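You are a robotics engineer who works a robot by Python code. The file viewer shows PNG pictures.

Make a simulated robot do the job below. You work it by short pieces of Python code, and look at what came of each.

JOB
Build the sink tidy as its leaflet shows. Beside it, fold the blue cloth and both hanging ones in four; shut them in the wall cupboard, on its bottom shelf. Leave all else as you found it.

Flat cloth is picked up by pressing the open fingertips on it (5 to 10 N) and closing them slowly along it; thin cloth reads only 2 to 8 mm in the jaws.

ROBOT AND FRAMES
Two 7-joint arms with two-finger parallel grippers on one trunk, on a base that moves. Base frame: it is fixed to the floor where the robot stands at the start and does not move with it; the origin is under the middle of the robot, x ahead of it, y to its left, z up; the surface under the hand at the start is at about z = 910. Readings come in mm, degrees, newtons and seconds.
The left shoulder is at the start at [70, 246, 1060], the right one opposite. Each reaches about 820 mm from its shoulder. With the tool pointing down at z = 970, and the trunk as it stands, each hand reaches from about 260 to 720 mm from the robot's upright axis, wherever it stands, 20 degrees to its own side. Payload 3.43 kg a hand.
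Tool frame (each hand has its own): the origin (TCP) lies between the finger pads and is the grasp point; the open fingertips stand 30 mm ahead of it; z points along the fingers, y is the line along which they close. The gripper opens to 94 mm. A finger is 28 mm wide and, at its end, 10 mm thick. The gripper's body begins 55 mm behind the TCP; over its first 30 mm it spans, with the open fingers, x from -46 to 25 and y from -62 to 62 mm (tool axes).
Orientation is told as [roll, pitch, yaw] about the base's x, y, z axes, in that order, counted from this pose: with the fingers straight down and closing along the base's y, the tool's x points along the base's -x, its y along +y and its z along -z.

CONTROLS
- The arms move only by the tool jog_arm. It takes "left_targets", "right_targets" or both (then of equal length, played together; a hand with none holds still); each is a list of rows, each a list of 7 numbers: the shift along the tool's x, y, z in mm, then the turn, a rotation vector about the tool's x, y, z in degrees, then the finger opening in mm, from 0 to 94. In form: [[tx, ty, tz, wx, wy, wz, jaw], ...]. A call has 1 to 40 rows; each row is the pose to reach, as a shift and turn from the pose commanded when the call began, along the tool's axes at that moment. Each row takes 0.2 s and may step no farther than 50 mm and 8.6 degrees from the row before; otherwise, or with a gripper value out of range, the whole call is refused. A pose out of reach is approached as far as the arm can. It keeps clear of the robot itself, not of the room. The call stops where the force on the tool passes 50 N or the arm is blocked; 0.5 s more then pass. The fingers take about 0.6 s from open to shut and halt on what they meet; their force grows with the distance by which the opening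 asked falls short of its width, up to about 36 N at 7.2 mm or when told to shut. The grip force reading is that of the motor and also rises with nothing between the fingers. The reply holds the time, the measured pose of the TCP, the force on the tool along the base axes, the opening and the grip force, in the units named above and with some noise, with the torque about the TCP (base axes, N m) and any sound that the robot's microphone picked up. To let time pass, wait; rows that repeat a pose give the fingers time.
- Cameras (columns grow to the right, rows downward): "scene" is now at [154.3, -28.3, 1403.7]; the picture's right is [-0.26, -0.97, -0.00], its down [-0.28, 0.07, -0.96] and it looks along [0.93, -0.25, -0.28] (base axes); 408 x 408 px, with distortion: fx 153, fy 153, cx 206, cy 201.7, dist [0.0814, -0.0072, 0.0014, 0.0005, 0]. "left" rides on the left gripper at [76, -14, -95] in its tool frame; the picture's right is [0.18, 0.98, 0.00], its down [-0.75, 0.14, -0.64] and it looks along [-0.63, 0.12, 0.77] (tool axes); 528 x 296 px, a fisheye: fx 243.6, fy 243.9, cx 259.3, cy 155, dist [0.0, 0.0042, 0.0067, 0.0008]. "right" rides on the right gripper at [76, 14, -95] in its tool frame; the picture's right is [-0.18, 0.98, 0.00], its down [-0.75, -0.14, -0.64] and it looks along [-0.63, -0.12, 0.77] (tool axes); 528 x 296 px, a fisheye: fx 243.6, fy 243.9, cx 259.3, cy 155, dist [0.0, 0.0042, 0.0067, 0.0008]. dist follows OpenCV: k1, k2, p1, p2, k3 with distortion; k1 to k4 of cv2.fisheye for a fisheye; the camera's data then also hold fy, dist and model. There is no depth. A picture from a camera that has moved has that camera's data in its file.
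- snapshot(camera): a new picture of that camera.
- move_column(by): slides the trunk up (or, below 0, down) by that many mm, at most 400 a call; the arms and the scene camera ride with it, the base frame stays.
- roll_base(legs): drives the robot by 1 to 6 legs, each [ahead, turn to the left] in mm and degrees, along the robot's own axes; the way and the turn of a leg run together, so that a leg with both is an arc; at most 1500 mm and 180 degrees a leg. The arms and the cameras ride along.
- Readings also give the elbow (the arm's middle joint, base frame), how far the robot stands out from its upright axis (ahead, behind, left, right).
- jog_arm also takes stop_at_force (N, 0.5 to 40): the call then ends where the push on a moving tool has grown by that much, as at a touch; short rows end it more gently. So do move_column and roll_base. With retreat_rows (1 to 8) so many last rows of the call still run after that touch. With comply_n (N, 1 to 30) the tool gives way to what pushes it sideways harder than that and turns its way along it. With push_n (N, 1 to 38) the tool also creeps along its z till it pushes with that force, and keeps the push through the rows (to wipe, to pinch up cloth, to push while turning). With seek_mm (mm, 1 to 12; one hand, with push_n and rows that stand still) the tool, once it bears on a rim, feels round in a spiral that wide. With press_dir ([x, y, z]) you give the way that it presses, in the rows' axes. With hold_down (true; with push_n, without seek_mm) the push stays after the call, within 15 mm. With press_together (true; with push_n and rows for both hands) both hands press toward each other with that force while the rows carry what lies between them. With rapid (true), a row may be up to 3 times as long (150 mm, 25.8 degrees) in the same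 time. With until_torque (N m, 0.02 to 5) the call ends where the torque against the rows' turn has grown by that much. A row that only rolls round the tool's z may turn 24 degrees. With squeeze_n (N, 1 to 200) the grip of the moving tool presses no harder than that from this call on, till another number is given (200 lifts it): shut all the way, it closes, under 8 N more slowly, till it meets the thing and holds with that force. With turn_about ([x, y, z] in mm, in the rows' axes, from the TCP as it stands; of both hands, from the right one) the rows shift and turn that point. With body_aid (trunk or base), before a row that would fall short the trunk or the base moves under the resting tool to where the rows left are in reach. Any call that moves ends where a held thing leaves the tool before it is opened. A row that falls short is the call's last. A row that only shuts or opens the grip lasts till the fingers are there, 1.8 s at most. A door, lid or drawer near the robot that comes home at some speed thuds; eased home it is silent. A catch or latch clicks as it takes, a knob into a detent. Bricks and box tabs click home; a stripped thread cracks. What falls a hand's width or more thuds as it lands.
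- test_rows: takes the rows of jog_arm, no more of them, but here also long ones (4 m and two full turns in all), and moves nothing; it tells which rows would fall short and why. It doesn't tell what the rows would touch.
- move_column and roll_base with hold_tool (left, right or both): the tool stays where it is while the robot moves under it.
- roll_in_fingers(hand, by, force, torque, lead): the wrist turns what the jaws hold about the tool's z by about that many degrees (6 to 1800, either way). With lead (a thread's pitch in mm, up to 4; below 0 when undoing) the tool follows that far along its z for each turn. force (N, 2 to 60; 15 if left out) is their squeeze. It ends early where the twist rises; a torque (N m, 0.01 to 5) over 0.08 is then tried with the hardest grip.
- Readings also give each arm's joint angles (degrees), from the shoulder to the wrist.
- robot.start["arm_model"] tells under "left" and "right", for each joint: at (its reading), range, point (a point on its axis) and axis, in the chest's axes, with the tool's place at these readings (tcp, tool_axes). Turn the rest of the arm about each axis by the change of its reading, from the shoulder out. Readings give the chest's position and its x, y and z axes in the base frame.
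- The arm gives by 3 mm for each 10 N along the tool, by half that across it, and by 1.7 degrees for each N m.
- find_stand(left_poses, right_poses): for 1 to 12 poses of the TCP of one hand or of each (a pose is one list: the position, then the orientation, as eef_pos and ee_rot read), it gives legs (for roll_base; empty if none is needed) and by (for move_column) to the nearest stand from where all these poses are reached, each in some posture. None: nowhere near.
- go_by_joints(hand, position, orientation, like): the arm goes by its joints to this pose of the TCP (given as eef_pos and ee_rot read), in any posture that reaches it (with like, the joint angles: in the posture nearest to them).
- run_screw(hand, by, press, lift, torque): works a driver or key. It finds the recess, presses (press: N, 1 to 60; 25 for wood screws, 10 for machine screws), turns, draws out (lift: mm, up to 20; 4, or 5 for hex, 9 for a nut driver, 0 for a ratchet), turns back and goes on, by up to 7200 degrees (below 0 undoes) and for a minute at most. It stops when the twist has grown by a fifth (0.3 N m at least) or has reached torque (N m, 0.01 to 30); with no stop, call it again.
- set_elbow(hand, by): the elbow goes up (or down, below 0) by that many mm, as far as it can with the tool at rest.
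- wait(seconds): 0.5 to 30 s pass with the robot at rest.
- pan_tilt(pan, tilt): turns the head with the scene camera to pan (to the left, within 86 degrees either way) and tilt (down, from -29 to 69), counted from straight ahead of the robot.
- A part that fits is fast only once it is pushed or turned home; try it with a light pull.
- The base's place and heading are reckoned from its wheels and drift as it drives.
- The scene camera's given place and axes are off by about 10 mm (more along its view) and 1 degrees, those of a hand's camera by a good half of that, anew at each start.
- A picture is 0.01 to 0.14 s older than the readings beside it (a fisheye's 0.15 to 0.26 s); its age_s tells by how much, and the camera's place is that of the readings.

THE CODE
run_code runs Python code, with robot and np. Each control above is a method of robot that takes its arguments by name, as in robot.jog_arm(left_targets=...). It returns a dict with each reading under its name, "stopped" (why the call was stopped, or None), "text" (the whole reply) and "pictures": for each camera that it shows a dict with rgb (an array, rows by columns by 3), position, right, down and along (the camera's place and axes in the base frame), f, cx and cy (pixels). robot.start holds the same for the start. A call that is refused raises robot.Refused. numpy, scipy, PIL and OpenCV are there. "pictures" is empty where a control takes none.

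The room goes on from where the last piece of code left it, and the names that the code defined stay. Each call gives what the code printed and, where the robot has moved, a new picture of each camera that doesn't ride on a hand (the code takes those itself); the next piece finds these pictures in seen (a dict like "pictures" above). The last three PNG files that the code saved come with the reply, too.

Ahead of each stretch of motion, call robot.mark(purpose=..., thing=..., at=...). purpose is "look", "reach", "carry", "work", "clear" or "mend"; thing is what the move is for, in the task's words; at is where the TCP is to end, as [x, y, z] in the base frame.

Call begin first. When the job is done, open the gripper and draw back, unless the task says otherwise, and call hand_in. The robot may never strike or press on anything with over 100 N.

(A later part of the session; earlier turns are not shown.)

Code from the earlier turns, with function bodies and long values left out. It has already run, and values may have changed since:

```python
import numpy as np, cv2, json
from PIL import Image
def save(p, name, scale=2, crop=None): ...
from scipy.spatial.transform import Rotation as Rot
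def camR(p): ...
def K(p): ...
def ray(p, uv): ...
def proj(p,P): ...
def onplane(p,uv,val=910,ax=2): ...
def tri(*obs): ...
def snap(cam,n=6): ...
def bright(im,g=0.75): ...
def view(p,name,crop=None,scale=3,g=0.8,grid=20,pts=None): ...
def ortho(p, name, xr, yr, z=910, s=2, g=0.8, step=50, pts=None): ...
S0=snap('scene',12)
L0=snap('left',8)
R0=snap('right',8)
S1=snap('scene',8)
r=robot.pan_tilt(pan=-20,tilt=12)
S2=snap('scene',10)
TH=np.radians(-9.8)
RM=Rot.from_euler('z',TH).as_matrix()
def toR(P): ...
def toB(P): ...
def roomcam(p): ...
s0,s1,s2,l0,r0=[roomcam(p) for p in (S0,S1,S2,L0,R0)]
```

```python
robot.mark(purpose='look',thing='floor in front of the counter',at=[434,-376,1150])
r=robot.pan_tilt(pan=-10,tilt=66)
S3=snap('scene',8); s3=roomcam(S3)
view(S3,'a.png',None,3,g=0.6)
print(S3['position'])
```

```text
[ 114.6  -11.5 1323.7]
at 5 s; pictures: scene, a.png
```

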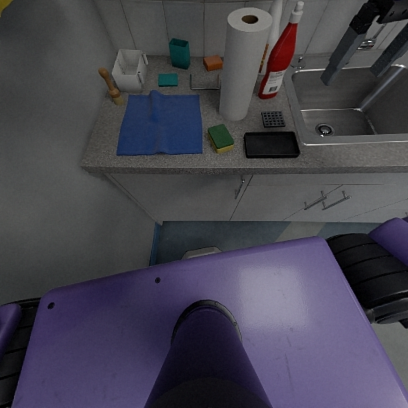

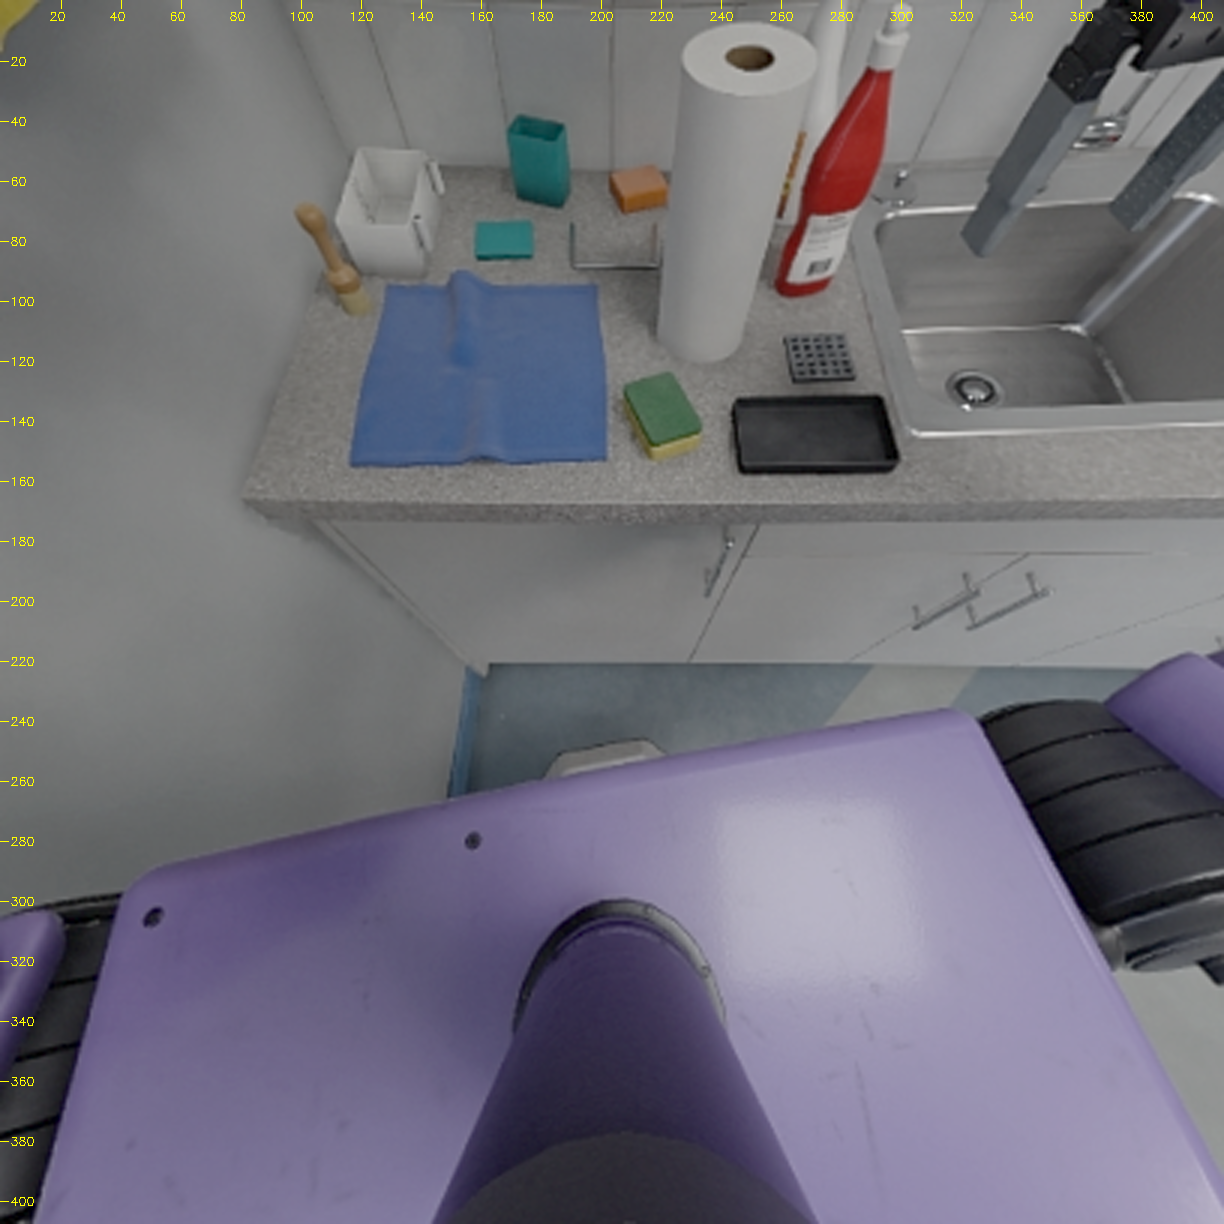

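```python
for z in (100,200,300): print(z,onplane(S3,[(188,252),(214,246.5),(181,259),(221,251)],z))
print('floor line',onplane(s3,[(165,220.5),(230,220.5),(300,221.5)],100))
print('handles',onplane(s3,[(243,180),(236,198),(326,197),(304,209)],415,0))
print('chest',onplane(S3,[(50,289),(320,237)],1130))
ortho(s3,'a.png',(400,1100),(-450,450),s=1.4)
AM=robot.start['arm_model']
def fk(hand,q):
    m=AM[hand]; R=np.eye(3); t=np.zeros(3); pts=[]; axs=[]
    for i in range(7):
        p=np.array(m['point'][i]); a=np.array(m['axis'][i]); a=a/np.linalg.norm(a)
        pts.append(R@p+t); axs.append(R@a)
        Ri=Rot.from_rotvec(a*np.radians(q[i]-m['at'][i])).as_matrix()
        t=R@(p-Ri@p)+t; R=R@Ri
    return R@np.array(m['tcp'])+t, R@np.array(m['tool_axes']).T, np.array(pts), np.array(axs)
for h in ('left','right'):
    print(h, fk(h,[0,0,0,0,0,0,0])[0], '\n',fk(h,[0,0,0,0,0,0,0])[2], '\n',np.round(fk(h,[0,0,0,0,0,0,0])[3],2).tolist())
print(robot.find_stand(left_poses=[[990,-50,960,0,0,-10]]))
print(robot.find_stand(left_poses=[[990,-50,960,0,-45,-10]]))
```

```text
100 [[ 262.9  101.1  100. ]
 [ 267.7 -100.5  100. ]
 [ 223.7  157.9  100. ]
 [ 226.8 -146.5  100. ]]
200 [[ 250.8   91.9  200. ]
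 [ 255.2  -93.2  200. ]
 [ 214.8  144.   200. ]
 [ 217.6 -135.4  200. ]]
300 [[ 238.6   82.7  300. ]
 [ 242.7  -86.   300. ]
 [ 205.9  130.2  300. ]
 [ 208.5 -124.4  300. ]]
floor line [[ 489.1  345.6  100. ]
 [ 487.4 -190.8  100. ]
 [ 482.7 -748.5  100. ]]
handles [[ 415.  -127.4  842.1]
 [ 415.  -129.6  688.5]
 [ 415.  -514.3  696.6]
 [ 415.  -506.4  551.6]]
chest [[ 129.9  149.9 1130. ]
 [ 129.8 -153.9 1130. ]]
left [  70.1  246.3 -814. ] 
 [[  69.9  177.2    0. ]
 [  69.9  246.4   -0. ]
 [  69.9  246.4  -86.9]
 [  40.2  246.3 -289.6]
 [  70.   246.3 -396.6]
 [  70.   246.3 -624. ]
 [  70.   246.3 -679. ]] 
 [[0.0, -1.0, 0.0], [1.0, -0.0, 0.0], [-0.0, 0.0, 1.0], [0.0, 1.0, -0.0], [-0.0, 0.0, 1.0], [-0.0, -0.87, 0.5], [-0.0, 0.0, 1.0]]
right [  70.  -246.3 -813.9] 
 [[  69.9 -176.9    0.1]
 [  69.9 -246.1    0.1]
 [  69.9 -246.1  -86.7]
 [  40.3 -246.1 -289.4]
 [  70.  -246.2 -396.5]
 [  70.  -246.3 -623.9]
 [  70.  -246.3 -678.9]] 
 [[0.0, -1.0, 0.0], [-1.0, -0.0, -0.0], [0.0, -0.0, -1.0], [-0.0, 1.0, -0.0], [0.0, -0.0, -1.0], [0.0, -0.87, -0.5], [-0.0, -0.0, -1.0]]
{'stopped': None, 'text': 'legs: [[0.0, -26.6], [167.7, 0.0], [0.0, -33.4]]\nby: 100.0', 'legs': [[0.0, -26.6], [167.7, 0.0], [0.0, -33.4]], 'by': 100.0, 'pictures': {}}
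{'stopped': None, 'text': 'legs: [[150.0, 0.0], [0.0, -60.0]]\nby: 0.0', 'legs': [[150.0, 0.0], [0.0, -60.0]], 'by': 0.0, 'pictures': {}}
at 5 s; pictures: scene, a.png
```

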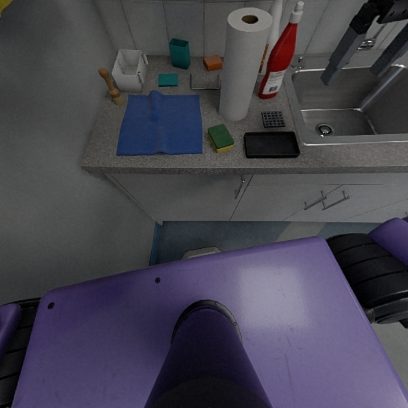

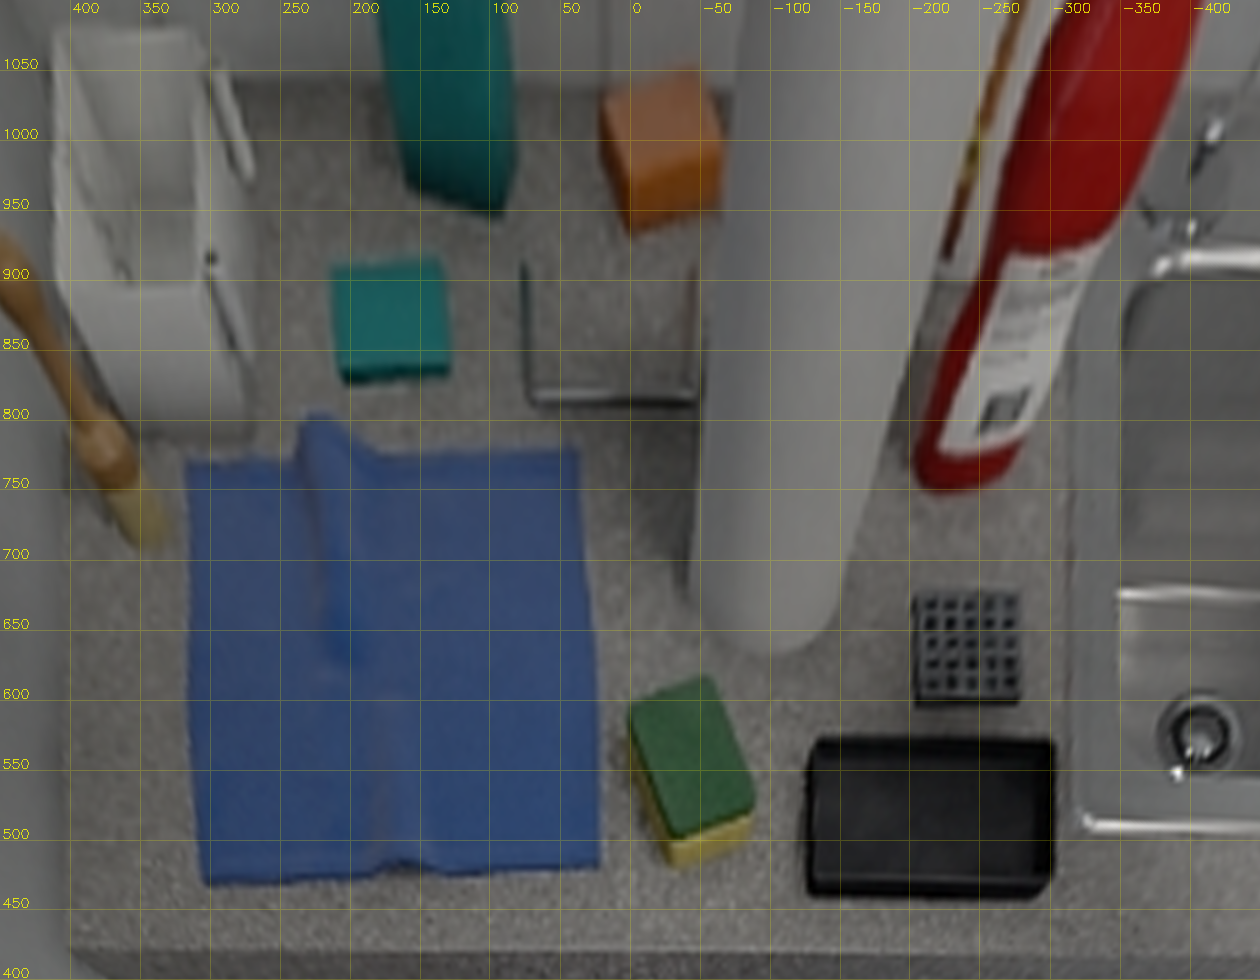

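```python
R0M=np.diag([-1.,1,-1])
ST={'last':robot.start}
def upd(r):
    if 'left_eef_pos' in r: ST['last']=r
    return r
def rpy2R(rpy): return Rot.from_euler('xyz',rpy,degrees=True).as_matrix()@R0M
def R2rpy(R): return Rot.from_matrix(R@R0M).as_euler('xyz',degrees=True)
def pose(h,r=None):
    r=r or ST['last']
    return toR(r[h+'_eef_pos']), RM.T@rpy2R(r[h+'_ee_rot'])
def brief(r,hands=('left','right')):
    upd(r)
    print('t',r['clock'],'stopped:',r['stopped'])
    for h in hands:
        p,R=pose(h,r)
        print(' ',h,'p',p,'rpy',R2rpy(R),'F',toR(r[h+'_ft_force']),'T',np.round(toR(r[h+'_wrist_torque']),2).tolist(),'gap',r[h+'_finger_gap'],'gf',r[h+'_finger_force'],'elb',toR(r[h+'_elbow']),'q',np.round(r[h+'_joint angles']))
    known=('clock','left_','right_','trunk travel','robot x','stands out','chest','head pan')
    for l in r['text'].split('\n'):
        if not l.startswith(known): print('  >>',l)
    x,y,hd=r['robot x, y, heading']; print('  base',toR([x,y,0])[:2],'hd',round(hd-np.degrees(TH),1),'chest z',r['chest position'][2])
def mark(purpose,thing,at): robot.mark(purpose=purpose,thing=thing,at=[float(round(v,1)) for v in toB(at)])
def rsnap(cam,n=6): return roomcam(snap(cam,n))
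mark('look','leaflet',[830,-580,1600])
brief(robot.roll_base(legs=[[0,-25]]))
brief(robot.move_column(by=190))
brief(robot.pan_tilt(pan=18,tilt=22))
s4=rsnap('scene',8); view(s4,'a.png',None,3)
```

```text
t 7.4 stopped: None
  left p [ 423.9   -3.7 1331.5] rpy [  0.1  -0.2 -14.4] F [ 0.1 -0.3  0.6] T [0.03, 0.02, 0.0] gap 93.9 gf 0.1 elb [ 202.9  171.  1337. ] q [168.  -4.  25.  50. 104. 164. 130.]
  right p [ 326.4 -472.8 1150.2] rpy [  0.    0.  -14.4] F [ 0.1  0.1 -0.1] T [-0.02, 0.02, 0.0] gap 93.9 gf 0.2 elb [  27.9 -513.8 1194. ] q [154.  62.  57.  92.  56. 150. 145.]
  base [-1.3  1.5] hd -14.6 chest z 1060.2
t 10.3 stopped: None
  left p [ 424.6   -3.  1521.6] rpy [  0.   -0.2 -14.4] F [-0.1  0.4  0.5] T [-0.07, -0.02, -0.01] gap 93.9 gf 0.0 elb [ 203.8  171.2 1527. ] q [168.  -4.  25.  50. 103. 164. 129.]
  right p [ 326.8 -472.4 1339.8] rpy [  0.    0.  -14.4] F [ 0.1 -0.3 -0.1] T [0.05, 0.04, -0.01] gap 93.9 gf 0.0 elb [  27.9 -513.8 1383. ] q [154.  62.  57.  92.  56. 150. 145.]
  base [-1.3  1.5] hd -14.6 chest z 1249.8
t 11.8 stopped: None
  left p [ 424.5   -3.1 1521.4] rpy [  0.1  -0.2 -14.4] F [-0.3  0.6  0.7] T [-0.08, -0.04, -0.01] gap 93.9 gf 0.0 elb [ 202.9  171.  1527. ] q [168.  -4.  25.  50. 103. 164. 129.]
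  right p [ 326.8 -472.3 1340.2] rpy [ -0.1   0.  -14.4] F [ 0.3 -0.4 -0.3] T [0.06, 0.05, 0.0] gap 93.9 gf 0.2 elb [  27.9 -513.8 1384. ] q [154.  62.  57.  92.  56. 150. 145.]
  base [-1.3  1.5] hd -14.6 chest z 1249.9
at 12 s; pictures: scene, a.png
```

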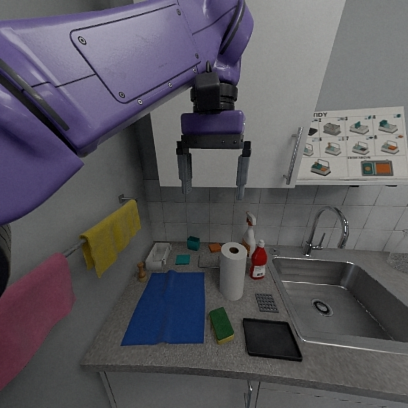

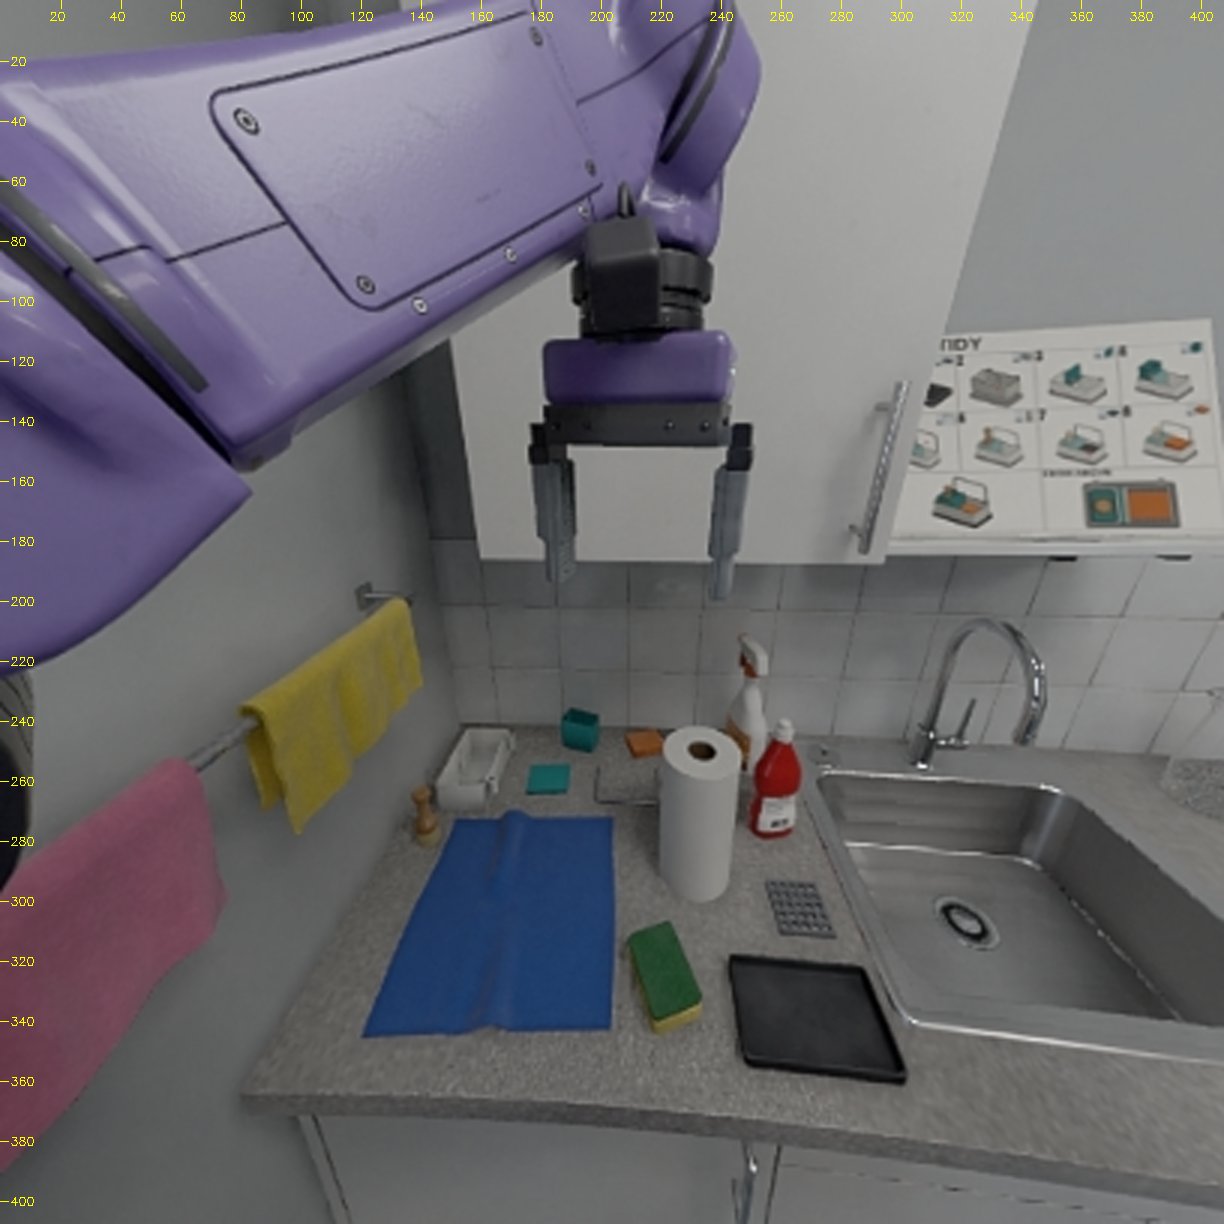

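```python
l4=rsnap('left',8); r4=rsnap('right',8)
print('door BL',tri((s2,(110.5,166)),(s4,(159.7,185.3)),(s0,(129.8,150.3))))
print('door BR',tri((s2,(255,166)),(s4,(294,186.7)),(s0,(275.5,150.3))))
print('handle bot',tri((s2,(248.5,158.5)),(s4,(287.3,183)),(s0,(269.5,141.8))))
print('handle top',tri((s2,(253,103)),(s4,(300,127)),(s0,(278.7,76.3))))
print('leaf TR',tri((s2,(317,115)),(s4,(403,106)),(s0,(354,88.7))))
print('yellow near corner',tri((s1,(302,223)),(s4,(98.5,276.5)),(s0,(39.5,254.5))))
print('yellow back corner',tri((s1,(294,211)),(s4,(87,269)),(s0,(18,244.5))))
print('yellow far corner',tri((s1,(361,207)),(s4,(140,228.5))))
print('pink far corner',tri((s1,(278,229)),(s4,(74.5,299))))
print('roll top',tri((s2,(204,240.7)),(s4,(233.5,249.8)),(s3,(249.3,18.7)),(l0,(76.5,163.7))))
print('brush top',tri((s2,(79.5,282)),(s4,(140.7,263.5)),(s3,(102.3,69.5)),(s1,(330,253))))
view(l4,'a.png',None,2); view(r4,'b.png',None,2)
```

```text
door BL (array([ 716.1,  199.3, 1419.4]), [[-1.2, 0.1], [1.6, -0.0], [-1.0, -0.2]])
door BR (array([ 710.1, -294.1, 1421.7]), [[-1.1, 0.4], [2.2, 0.4], [-0.9, -0.5]])
handle bot (array([ 670.2, -249.3, 1446. ]), [[-0.8, 0.4], [1.9, 0.3], [-1.0, -0.4]])
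handle top (array([ 665. , -247.4, 1609.2]), [[-1.2, 0.2], [2.6, -0.0], [-1.1, -0.1]])
leaf TR (array([ 962.6, -744.1, 1681. ]), [[-1.0, 0.3], [3.4, -0.2], [-1.2, -0.0]])
yellow near corner (array([ 510.7,  346.6, 1185. ]), [[1.1, 1.4], [0.7, -1.2], [-3.8, 0.6]])
yellow back corner (array([ 512.1,  377.2, 1211.6]), [[0.9, 0.6], [0.3, -0.8], [-2.7, 0.9]])
yellow far corner (array([ 750. ,  332.6, 1202.3]), [[0.2, 0.1], [-0.1, -0.0]])
pink far corner (array([ 448.3,  371.2, 1170.6]), [[0.4, 0.4], [-0.5, -0.1]])
roll top (array([ 692.7,  -98.4, 1139.7]), [[-0.5, 1.3], [1.7, 1.6], [0.6, -5.2], [1.6, 2.3]])
brush top (array([770.2, 370.2, 985.2]), [[-2.3, 1.4], [-0.0, -1.0], [-0.1, 0.6], [2.4, 1.2]])
at 12 s; pictures: a.png, b.png
```

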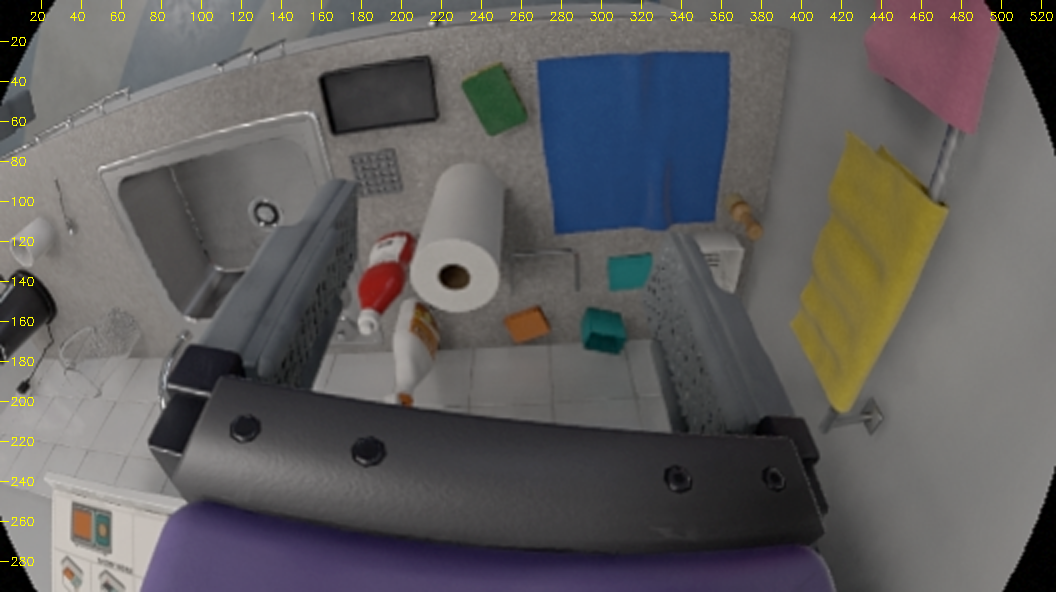

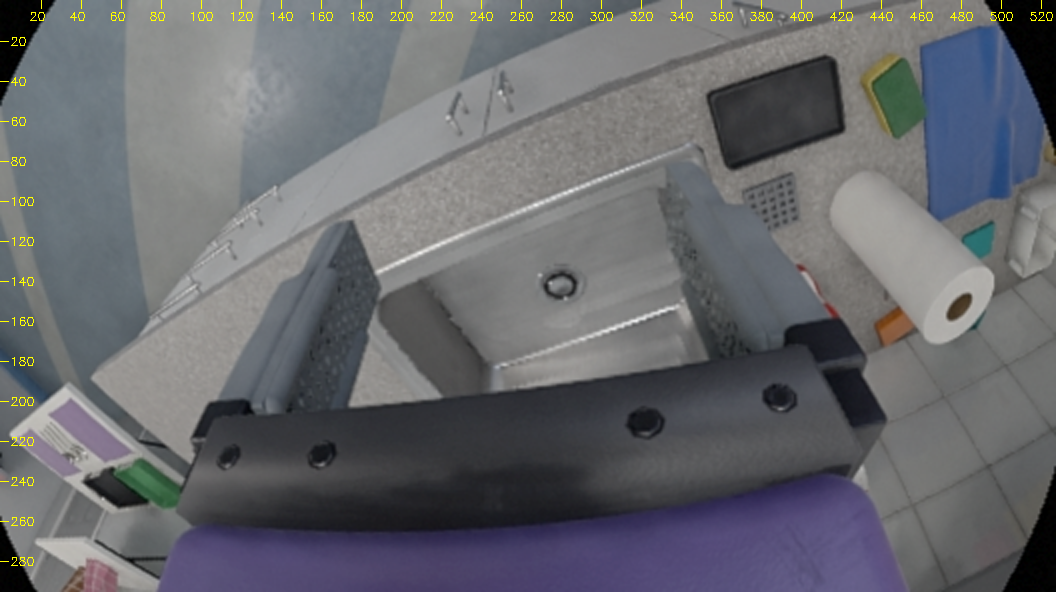

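```python
def Rr(roll=0,pitch=0,yaw=0): return rpy2R([roll,pitch,yaw])
def ang(A,B): return np.degrees(Rot.from_matrix(A.T@B).magnitude())
def lerp(a,b,t):
    rv=Rot.from_matrix(a[1].T@b[1]).as_rotvec()
    return (a[0]+(b[0]-a[0])*t, a[1]@Rot.from_rotvec(rv*t).as_matrix(), a[2]+(b[2]-a[2])*t)
def dense(wps,blend):
    out=[wps[0]]; n=len(wps); cur=wps[0]
    for i in range(1,n):
        if i==n-1:
            out+=[lerp(cur,wps[i],t) for t in np.linspace(0,1,41)[1:]]
        else:
            bl=blend[i-1] if hasattr(blend,'__len__') else blend
            d0=max(np.linalg.norm(wps[i][0]-wps[i-1][0]),1e-6); d1=max(np.linalg.norm(wps[i+1][0]-wps[i][0]),1e-6)
            A=lerp(wps[i],wps[i-1],min(.5,bl/d0)); B=lerp(wps[i],wps[i+1],min(.5,bl/d1))
            out+=[lerp(cur,A,t) for t in np.linspace(0,1,31)[1:]]
            out+=[lerp(lerp(A,wps[i],t),lerp(wps[i],B,t),t) for t in np.linspace(0,1,21)[1:]]
            cur=B
    return out
def sample(wps,v=40,w=7.5,blend=40,n=None,ease=True):
    D=dense(wps,blend)
    c=np.r_[0,np.cumsum([max(np.linalg.norm(b[0]-a[0])/v,ang(a[1],b[1])/w,abs(b[2]-a[2])/40,1e-6) for a,b in zip(D[:-1],D[1:])])]
    N=n or max(1,int(np.ceil(c[-1]+(1.6 if ease and c[-1]>1.5 else 0))))
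    s=np.ones(N)
    if ease and N>=4: s[0]=.55; s[-1]=.3; s[-2]=.7
    s=np.cumsum(s)/s.sum()*c[-1]; out=[]
    for x in s:
        j=min(max(np.searchsorted(c,x),1),len(D)-1); out.append(lerp(D[j-1],D[j],min(1,(x-c[j-1])/(c[j]-c[j-1]))))
    return out
CMD={}; JAW={'left':94.,'right':94.}
def cur(h):
    if CMD.get(h) is not None: return CMD[h]
    return pose(h)
def torows(h,S,base=None):
    p0,R0_=base or cur(h)
    return [[float(x) for x in np.r_[R0_.T@(p-p0),np.degrees(Rot.from_matrix(R0_.T@R).as_rotvec()),np.clip(j,0,94)]] for p,R,j in S]
def mkwps(h,wl):
    p,R=cur(h); out=[(np.array(p),R,JAW[h])]
    for w in wl:
        if not isinstance(w,tuple): w=(w,)
        w=w+(None,)*(3-len(w))
        out.append((out[-1][0] if w[0] is None else np.array(w[0],float), out[-1][1] if w[1] is None else w[1], out[-1][2] if w[2] is None else float(w[2])))
    return out
def plan(left=None,right=None,v=40,w=7.5,blend=40,ease=True):
    W={h:mkwps(h,x) for h,x in (('left',left),('right',right)) if x is not None}
    N=max(len(sample(x,v,w,blend,ease=ease)) for x in W.values())
    return {h:sample(x,v,w,blend,n=N,ease=ease) for h,x in W.items()}
def test(left=None,right=None,v=40,w=7.5,blend=40):
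    S=plan(left,right,v,w,blend)
    for h in S:
        if len(S[h])>40: S[h]=[S[h][i] for i in np.linspace(0,len(S[h])-1,40).round().astype(int)]
    r=robot.test_rows(**{h+'_targets':torows(h,s) for h,s in S.items()}); print(len(list(S.values())[0]),'rows:',r['text']); return r
def run(S,hold=0,quiet=False,**kw):
    S={h:s+[s[-1]]*hold for h,s in S.items()}
    N=len(list(S.values())[0]); k=int(np.ceil(N/40)); m=int(np.ceil(N/k))
    for i in range(0,N,m):
        r=robot.jog_arm(**{h+'_targets':torows(h,s[i:i+m]) for h,s in S.items()},**kw); upd(r)
        for h,s in S.items():
            e=s[i:i+m][-1]; JAW[h]=e[2]; CMD[h]=None
            if kw.get('keep'): pass
        if r['stopped']: break
    if not quiet or r['stopped']: brief(r,tuple(S.keys()))
    for h,s in S.items():
        d=pose(h)[0]-s[-1][0]
        if np.linalg.norm(d)>2.5: print('  ',h,'off by',d)
    return r
def go(left=None,right=None,v=40,w=7.5,blend=40,ease=True,hold=0,quiet=False,**kw):
    return run(plan(left,right,v,w,blend,ease),hold,quiet,**kw)
CAMT={'left':np.array([76,-14,-95.]),'right':np.array([76,14,-95.])}
mark('look','leaflet',[790,-555,1570])
brief(robot.roll_base(legs=[[155,0]]))
Rl=Rr(0,-62,-3)
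pl=np.array([665,-555,1570.])-Rl@CAMT['right']; print(pl)
test(right=[([620,-550,1480],Rr(0,-35,-8)),(pl,Rl)],blend=100)
```

```text
t 13.7 stopped: None
  left p [ 577.9  -43.1 1520.6] rpy [  0.1  -0.1 -14.4] F [-0.1  0.3  0.9] T [-0.05, -0.01, -0.01] gap 93.9 gf 0.2 elb [ 354.   131.1 1527. ] q [168.  -4.  25.  50. 103. 164. 129.]
  right p [ 480.  -512.3 1339.4] rpy [  0.    0.1 -14.3] F [-0.6  0.2 -0.1] T [-0.03, -0.09, 0.01] gap 93.9 gf 0.1 elb [ 178.8 -553.6 1384. ] q [154.  62.  57.  92.  56. 150. 145.]
  base [151.2 -39.7] hd -14.4 chest z 1249.8
[ 783.7 -575.2 1592.5]
12 rows: right hand would fall short: row 9, 10, 11, 12 (row 9: the arm is stretched; short by 25.0 mm and 3.0 degrees; no clear posture reaches the last pose from here; it does with the base 200.0 mm ahead and 0.0 to the left; with body_aid the robot looks for a place from which the rows are in reach)
at 14 s; pictures: scene
```

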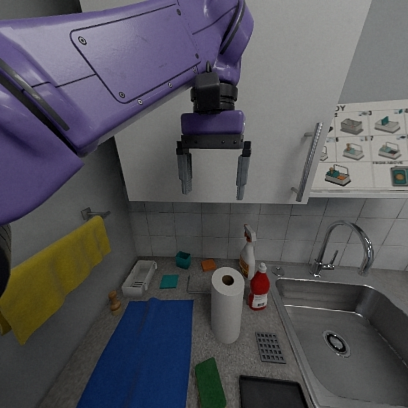

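```python
Rl=Rr(0,-80,-3)
pl=np.array([645,-535,1520.])-Rl@CAMT['right']; print(pl)
W=[([620,-545,1480],Rr(0,-40,-8)),(pl,Rl)]
r=test(right=W,blend=100)
if 'short' not in r['text']:
    mark('look','leaflet',pl)
    go(right=W,blend=100)
    r5=rsnap('right',12)
    q=dict(r5); q['rgb']=r5['rgb'][::-1,::-1]
    view(q,'a.png',None,2.6,grid=0)
```

```text
[ 750.9 -554.6 1578.3]
13 rows: every row is in reach
t 16.9 stopped: None
  right p [ 747.8 -553.7 1578.9] rpy [ -0.1 -79.9  -2.9] F [-3.1  2.4  2.7] T [-0.01, 0.24, -0.32] gap 93.9 gf 0.1 elb [ 313.2 -496.9 1390. ] q [124.  38. 102.  47.  73.  61. 163.]
  >> right joints allow a turn about the tool's z of: [10.0, -330.0]
  base [151.  -39.6] hd -14.4 chest z 1249.9
   right off by [-3.1  0.9  0.6]
at 17 s; pictures: scene, a.png
```

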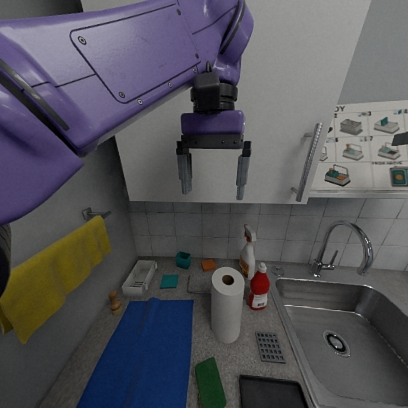

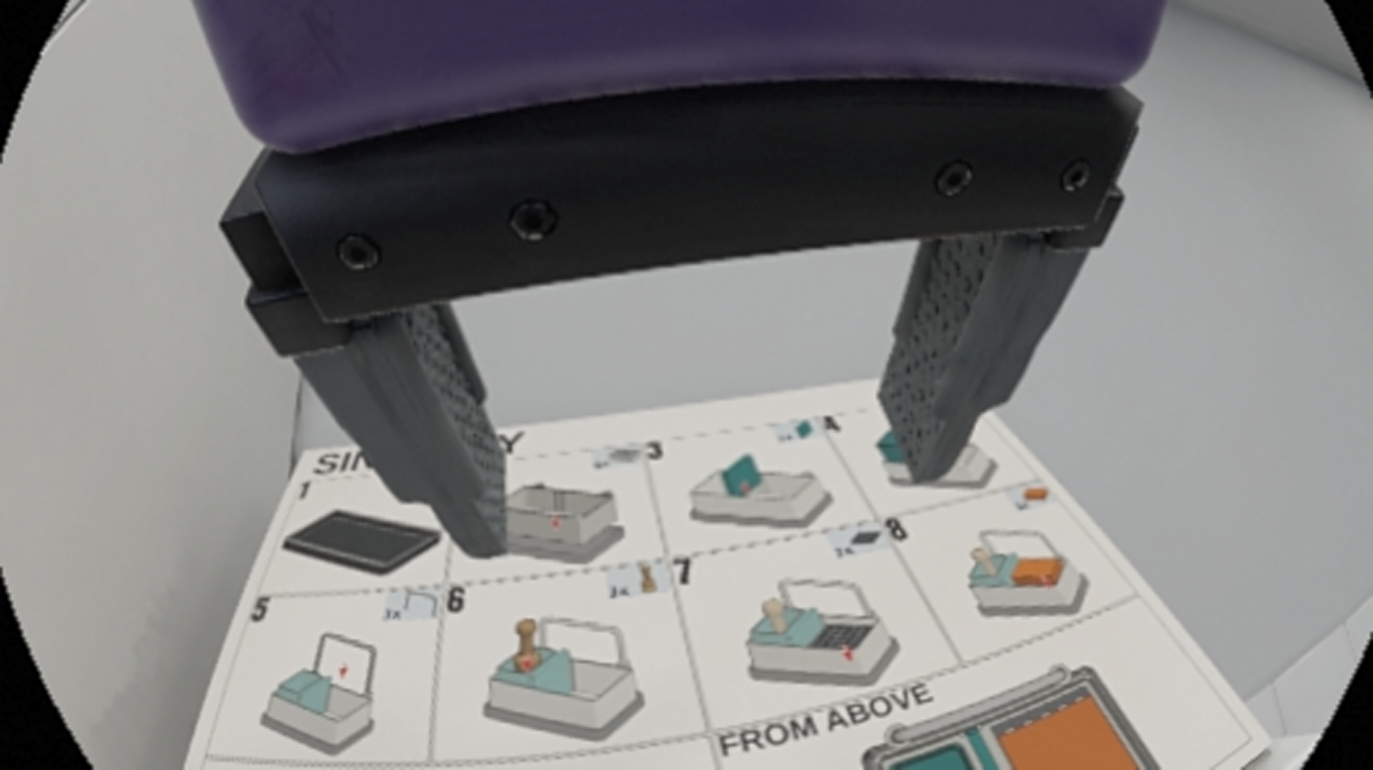

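```python
Rl2=Rr(0,-52,-6)
pl2=np.array([680,-545,1490.])-Rl2@CAMT['right']; print(pl2)
r=test(right=[(pl2,Rl2)])
def planeview(p,O,U,V,ur,vr,s):
    us=np.arange(ur[0],ur[1],1/s); vs=np.arange(vr[1],vr[0],-1/s)
    A,B=np.meshgrid(us,vs); P=np.array(O)+A[...,None]*np.array(U)+B[...,None]*np.array(V)
    uv=proj(p,P.reshape(-1,3)).reshape(A.shape+(2,)).astype(np.float32)
    return cv2.remap(p['rgb'],uv[...,0],uv[...,1],cv2.INTER_LANCZOS4)
print(tri((r5,(527-887/2.6,295-378/2.6)),(s4,(403,106))))
im=planeview(r5,[860,-555,1425],[0,-1,0],[np.sin(.45),0,np.cos(.45)],(-250,250),(40,340),3)
Image.fromarray(im).save('a.png')
```

```text
[ 799.5 -571.6 1491.4]
6 rows: right hand would fall short: row 3, 4, 5, 6 (row 3: the arm is stretched; short by 4.0 mm and 1.0 degrees; no clear posture reaches the last pose from here; it does with the base 200.0 mm ahead and 0.0 to the left; with body_aid the robot looks for a place from which the rows are in reach)
(array([ 945.2, -708.7, 1674. ]), [[-2.6, 4.2], [-3.4, 1.7]])
at 17 s; pictures: scene, a.png
```

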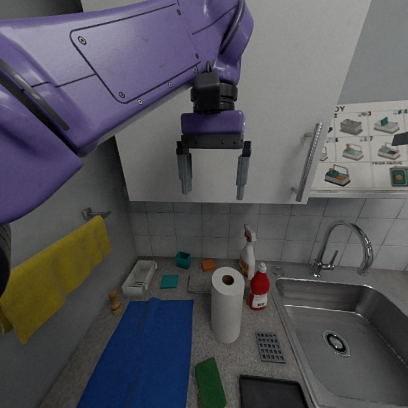

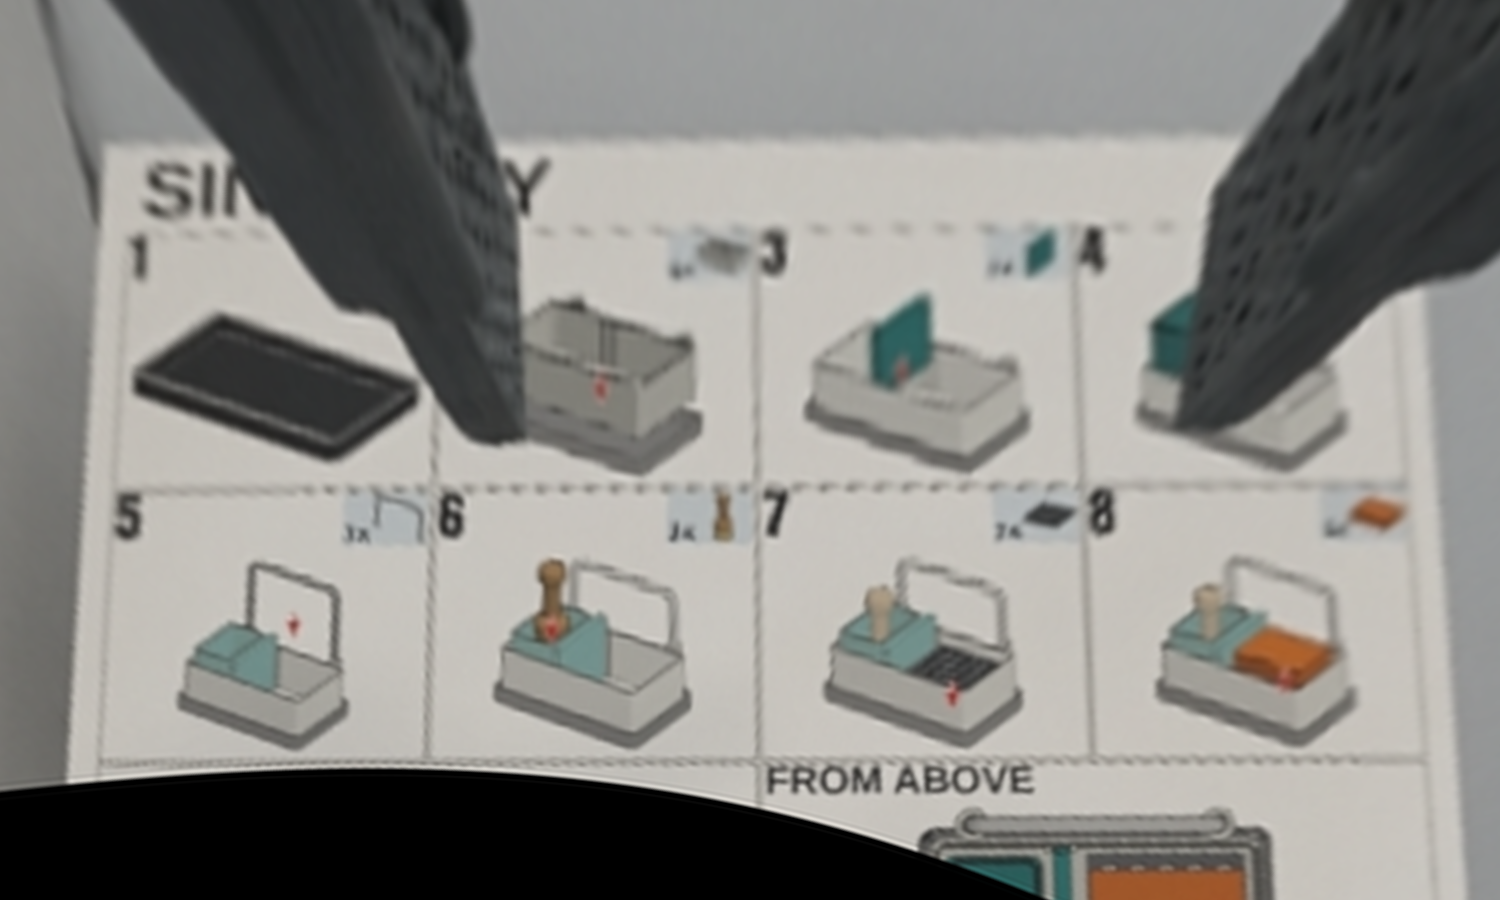

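```python
Rl2=Rr(0,-52,-10)
pl2=np.array([660,-560,1475.])-Rl2@CAMT['right']; print(pl2)
r=test(right=[(pl2,Rl2)])
if 'short' not in r['text']:
    mark('look','leaflet',pl2)
    go(right=[(pl2,Rl2)])
    r6=rsnap('right',12)
    q=dict(r6); q['rgb']=r6['rgb'][::-1,::-1]
    view(q,'a.png',None,2.6,grid=0)
    im=planeview(r6,[860,-555,1425],[0,-1,0],[np.sin(.45),0,np.cos(.45)],(-250,250),(-30,300),3)
    Image.fromarray(im).save('b.png')
```

```text
[ 777.4 -594.9 1476.4]
6 rows: right hand would fall short: row 4, 5, 6 (row 4: the arm is stretched; short by 8.0 mm and 2.0 degrees; no clear posture reaches the last pose from here; it does with the base 100.0 mm ahead and 0.0 to the left; it does with the tool turned by [-10.0, -28.0, 0.0] degrees about the base axes; with body_aid the robot looks for a place from which the rows are in reach)
at 17 s; pictures: scene
```

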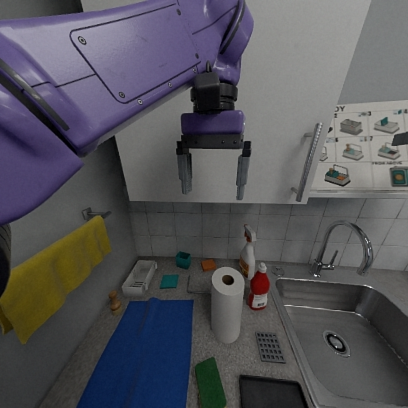

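```python
def shoulder(h):
    r=ST['last']; A=np.array(r['chest axes']).T
    return toR(np.array(r['chest position'])+A@np.array([70,246.3 if h=='left' else -246.3,0]))
def wd(h,p,R): return np.linalg.norm(np.array(p)-190*R[:,2]-shoulder(h))
print(wd('right',*pose('right')))
Rl2=Rr(0,-54,-10)
pl2=np.array([625,-530,1470.])-Rl2@CAMT['right']; print(pl2, wd('right',pl2,Rl2))
r=test(right=[(pl2,Rl2)])
if 'short' not in r['text']:
    mark('look','leaflet',pl2)
    go(right=[(pl2,Rl2)])
    r6=rsnap('right',12)
    q=dict(r6); q['rgb']=r6['rgb'][::-1,::-1]
    view(q,'a.png',None,2.6,grid=0)
    im=planeview(r6,[860,-555,1425],[0,-1,0],[np.sin(.45),0,np.cos(.45)],(-250,250),(-30,300),3)
    Image.fromarray(im).save('b.png')
```

```text
596.4683301794745
[ 742.3 -564.9 1475.6] 600.4907328478589
6 rows: every row is in reach
t 18.6 stopped: None
  right p [ 742.9 -565.3 1476.2] rpy [  0.3 -54.3 -10.1] F [-0.9  1.   2.6] T [-0.02, 0.21, -0.11] gap 93.9 gf 0.0 elb [ 319.8 -488.7 1395. ] q [125.  36.  89.  44.  68.  83. 161.]
  >> right joints allow a turn about the tool's z of: [10.0, -330.0]
  base [151.  -39.6] hd -14.4 chest z 1249.9
at 19 s; pictures: scene, a.png, b.png
```

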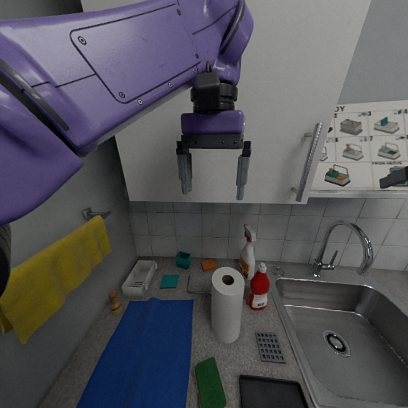

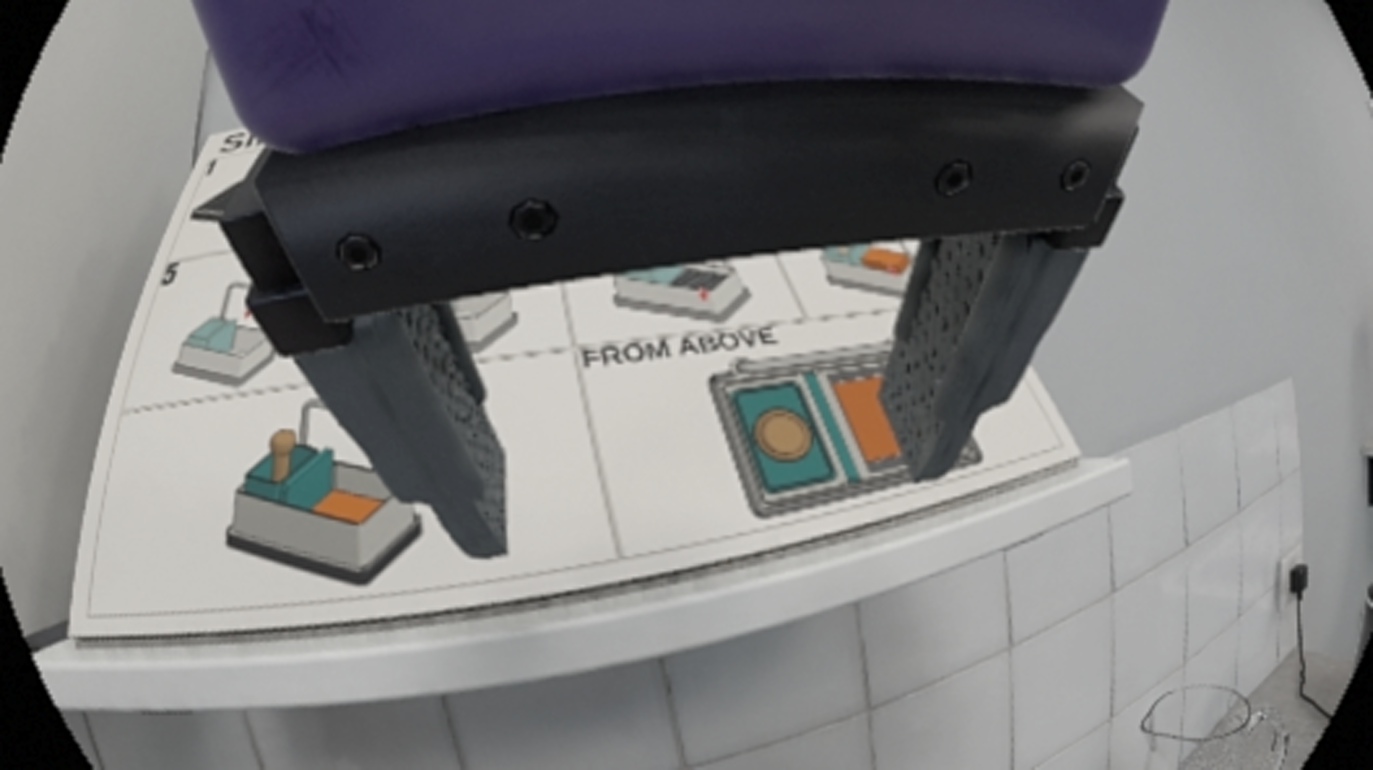

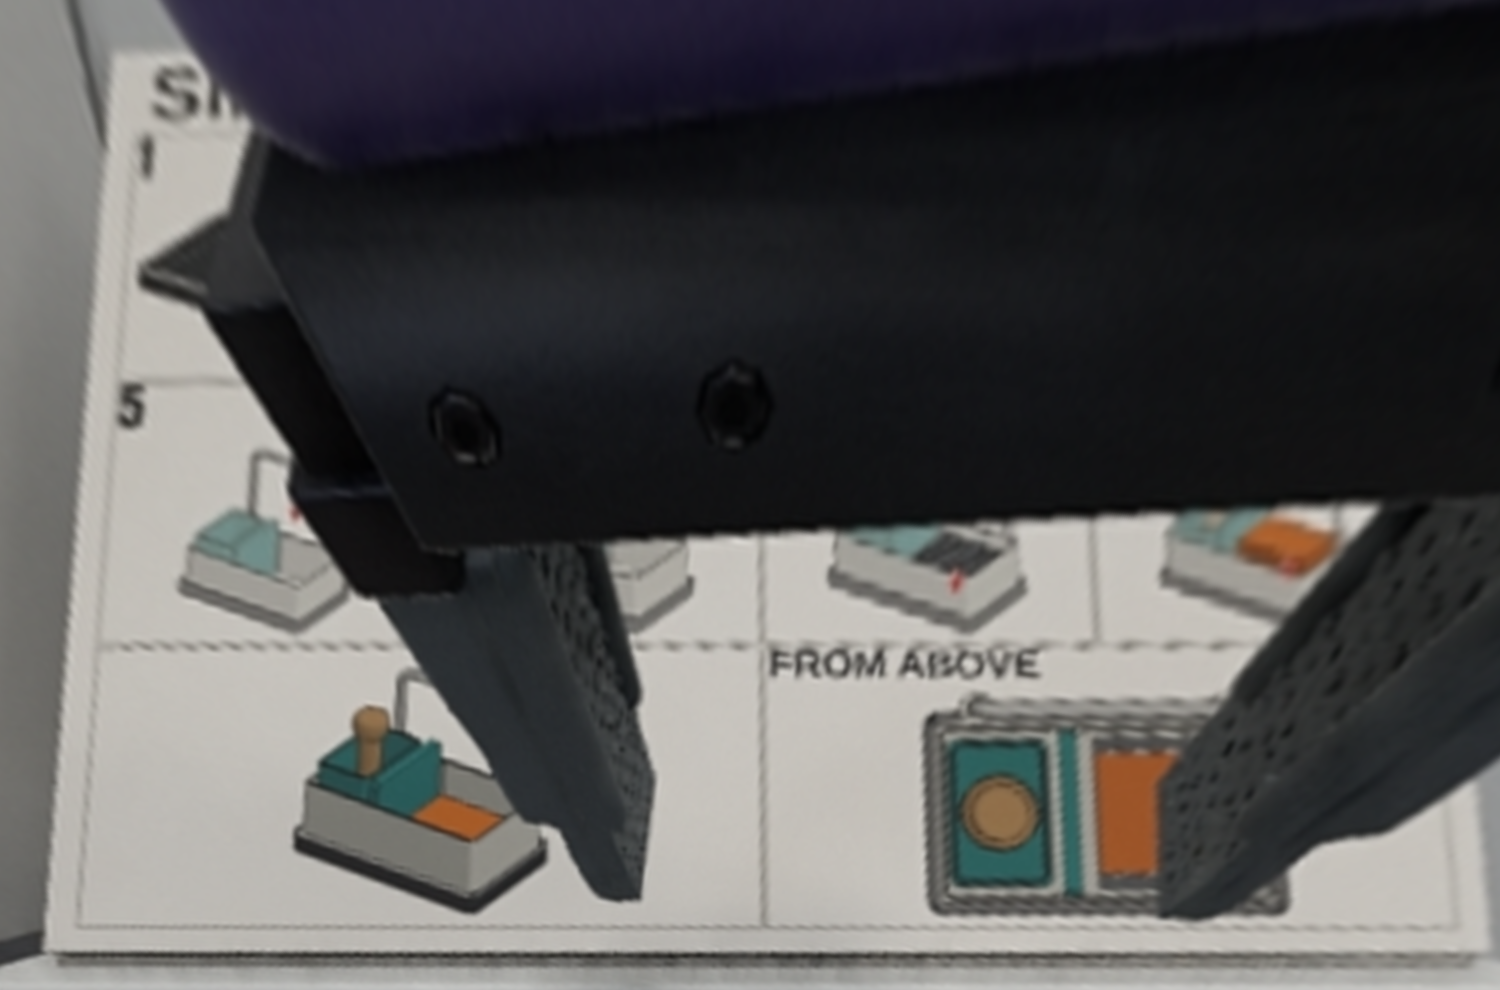

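```python
s5=rsnap('scene',8); l5=rsnap('left',8)
mark('reach','sink tidy body',[830,300,1000])
brief(robot.roll_base(legs=[[0,-28]]))
brief(robot.pan_tilt(pan=48,tilt=45),())
s6=rsnap('scene',10); l6=rsnap('left',8)
view(s6,'a.png',None,3); view(l5,'b.png',None,2.5); view(l6,'c.png',None,2.5)
```

```text
t 21.2 stopped: None
  left p [ 525.8 -238.9 1521.5] rpy [  0.   -0.2 -42.1] F [0.2 0.5 0.2] T [-0.07, 0.02, -0.01] gap 93.9 gf 0.1 elb [ 410.1   17.  1526. ] q [168.  -4.  24.  50. 103. 165. 129.]
  right p [ 430.9 -779.7 1476.4] rpy [  0.1 -54.2 -38.1] F [-0.6  1.1  2.3] T [0.07, 0.11, -0.09] gap 93.9 gf 0.1 elb [  92.  -514.9 1396. ] q [126.  36.  89.  44.  67.  84. 161.]
  base [151.3 -42.3] hd -41.9 chest z 1249.5
t 22.6 stopped: None
  base [151.3 -42.3] hd -42.0 chest z 1249.5
at 23 s; pictures: scene, a.png, b.png, c.png
```

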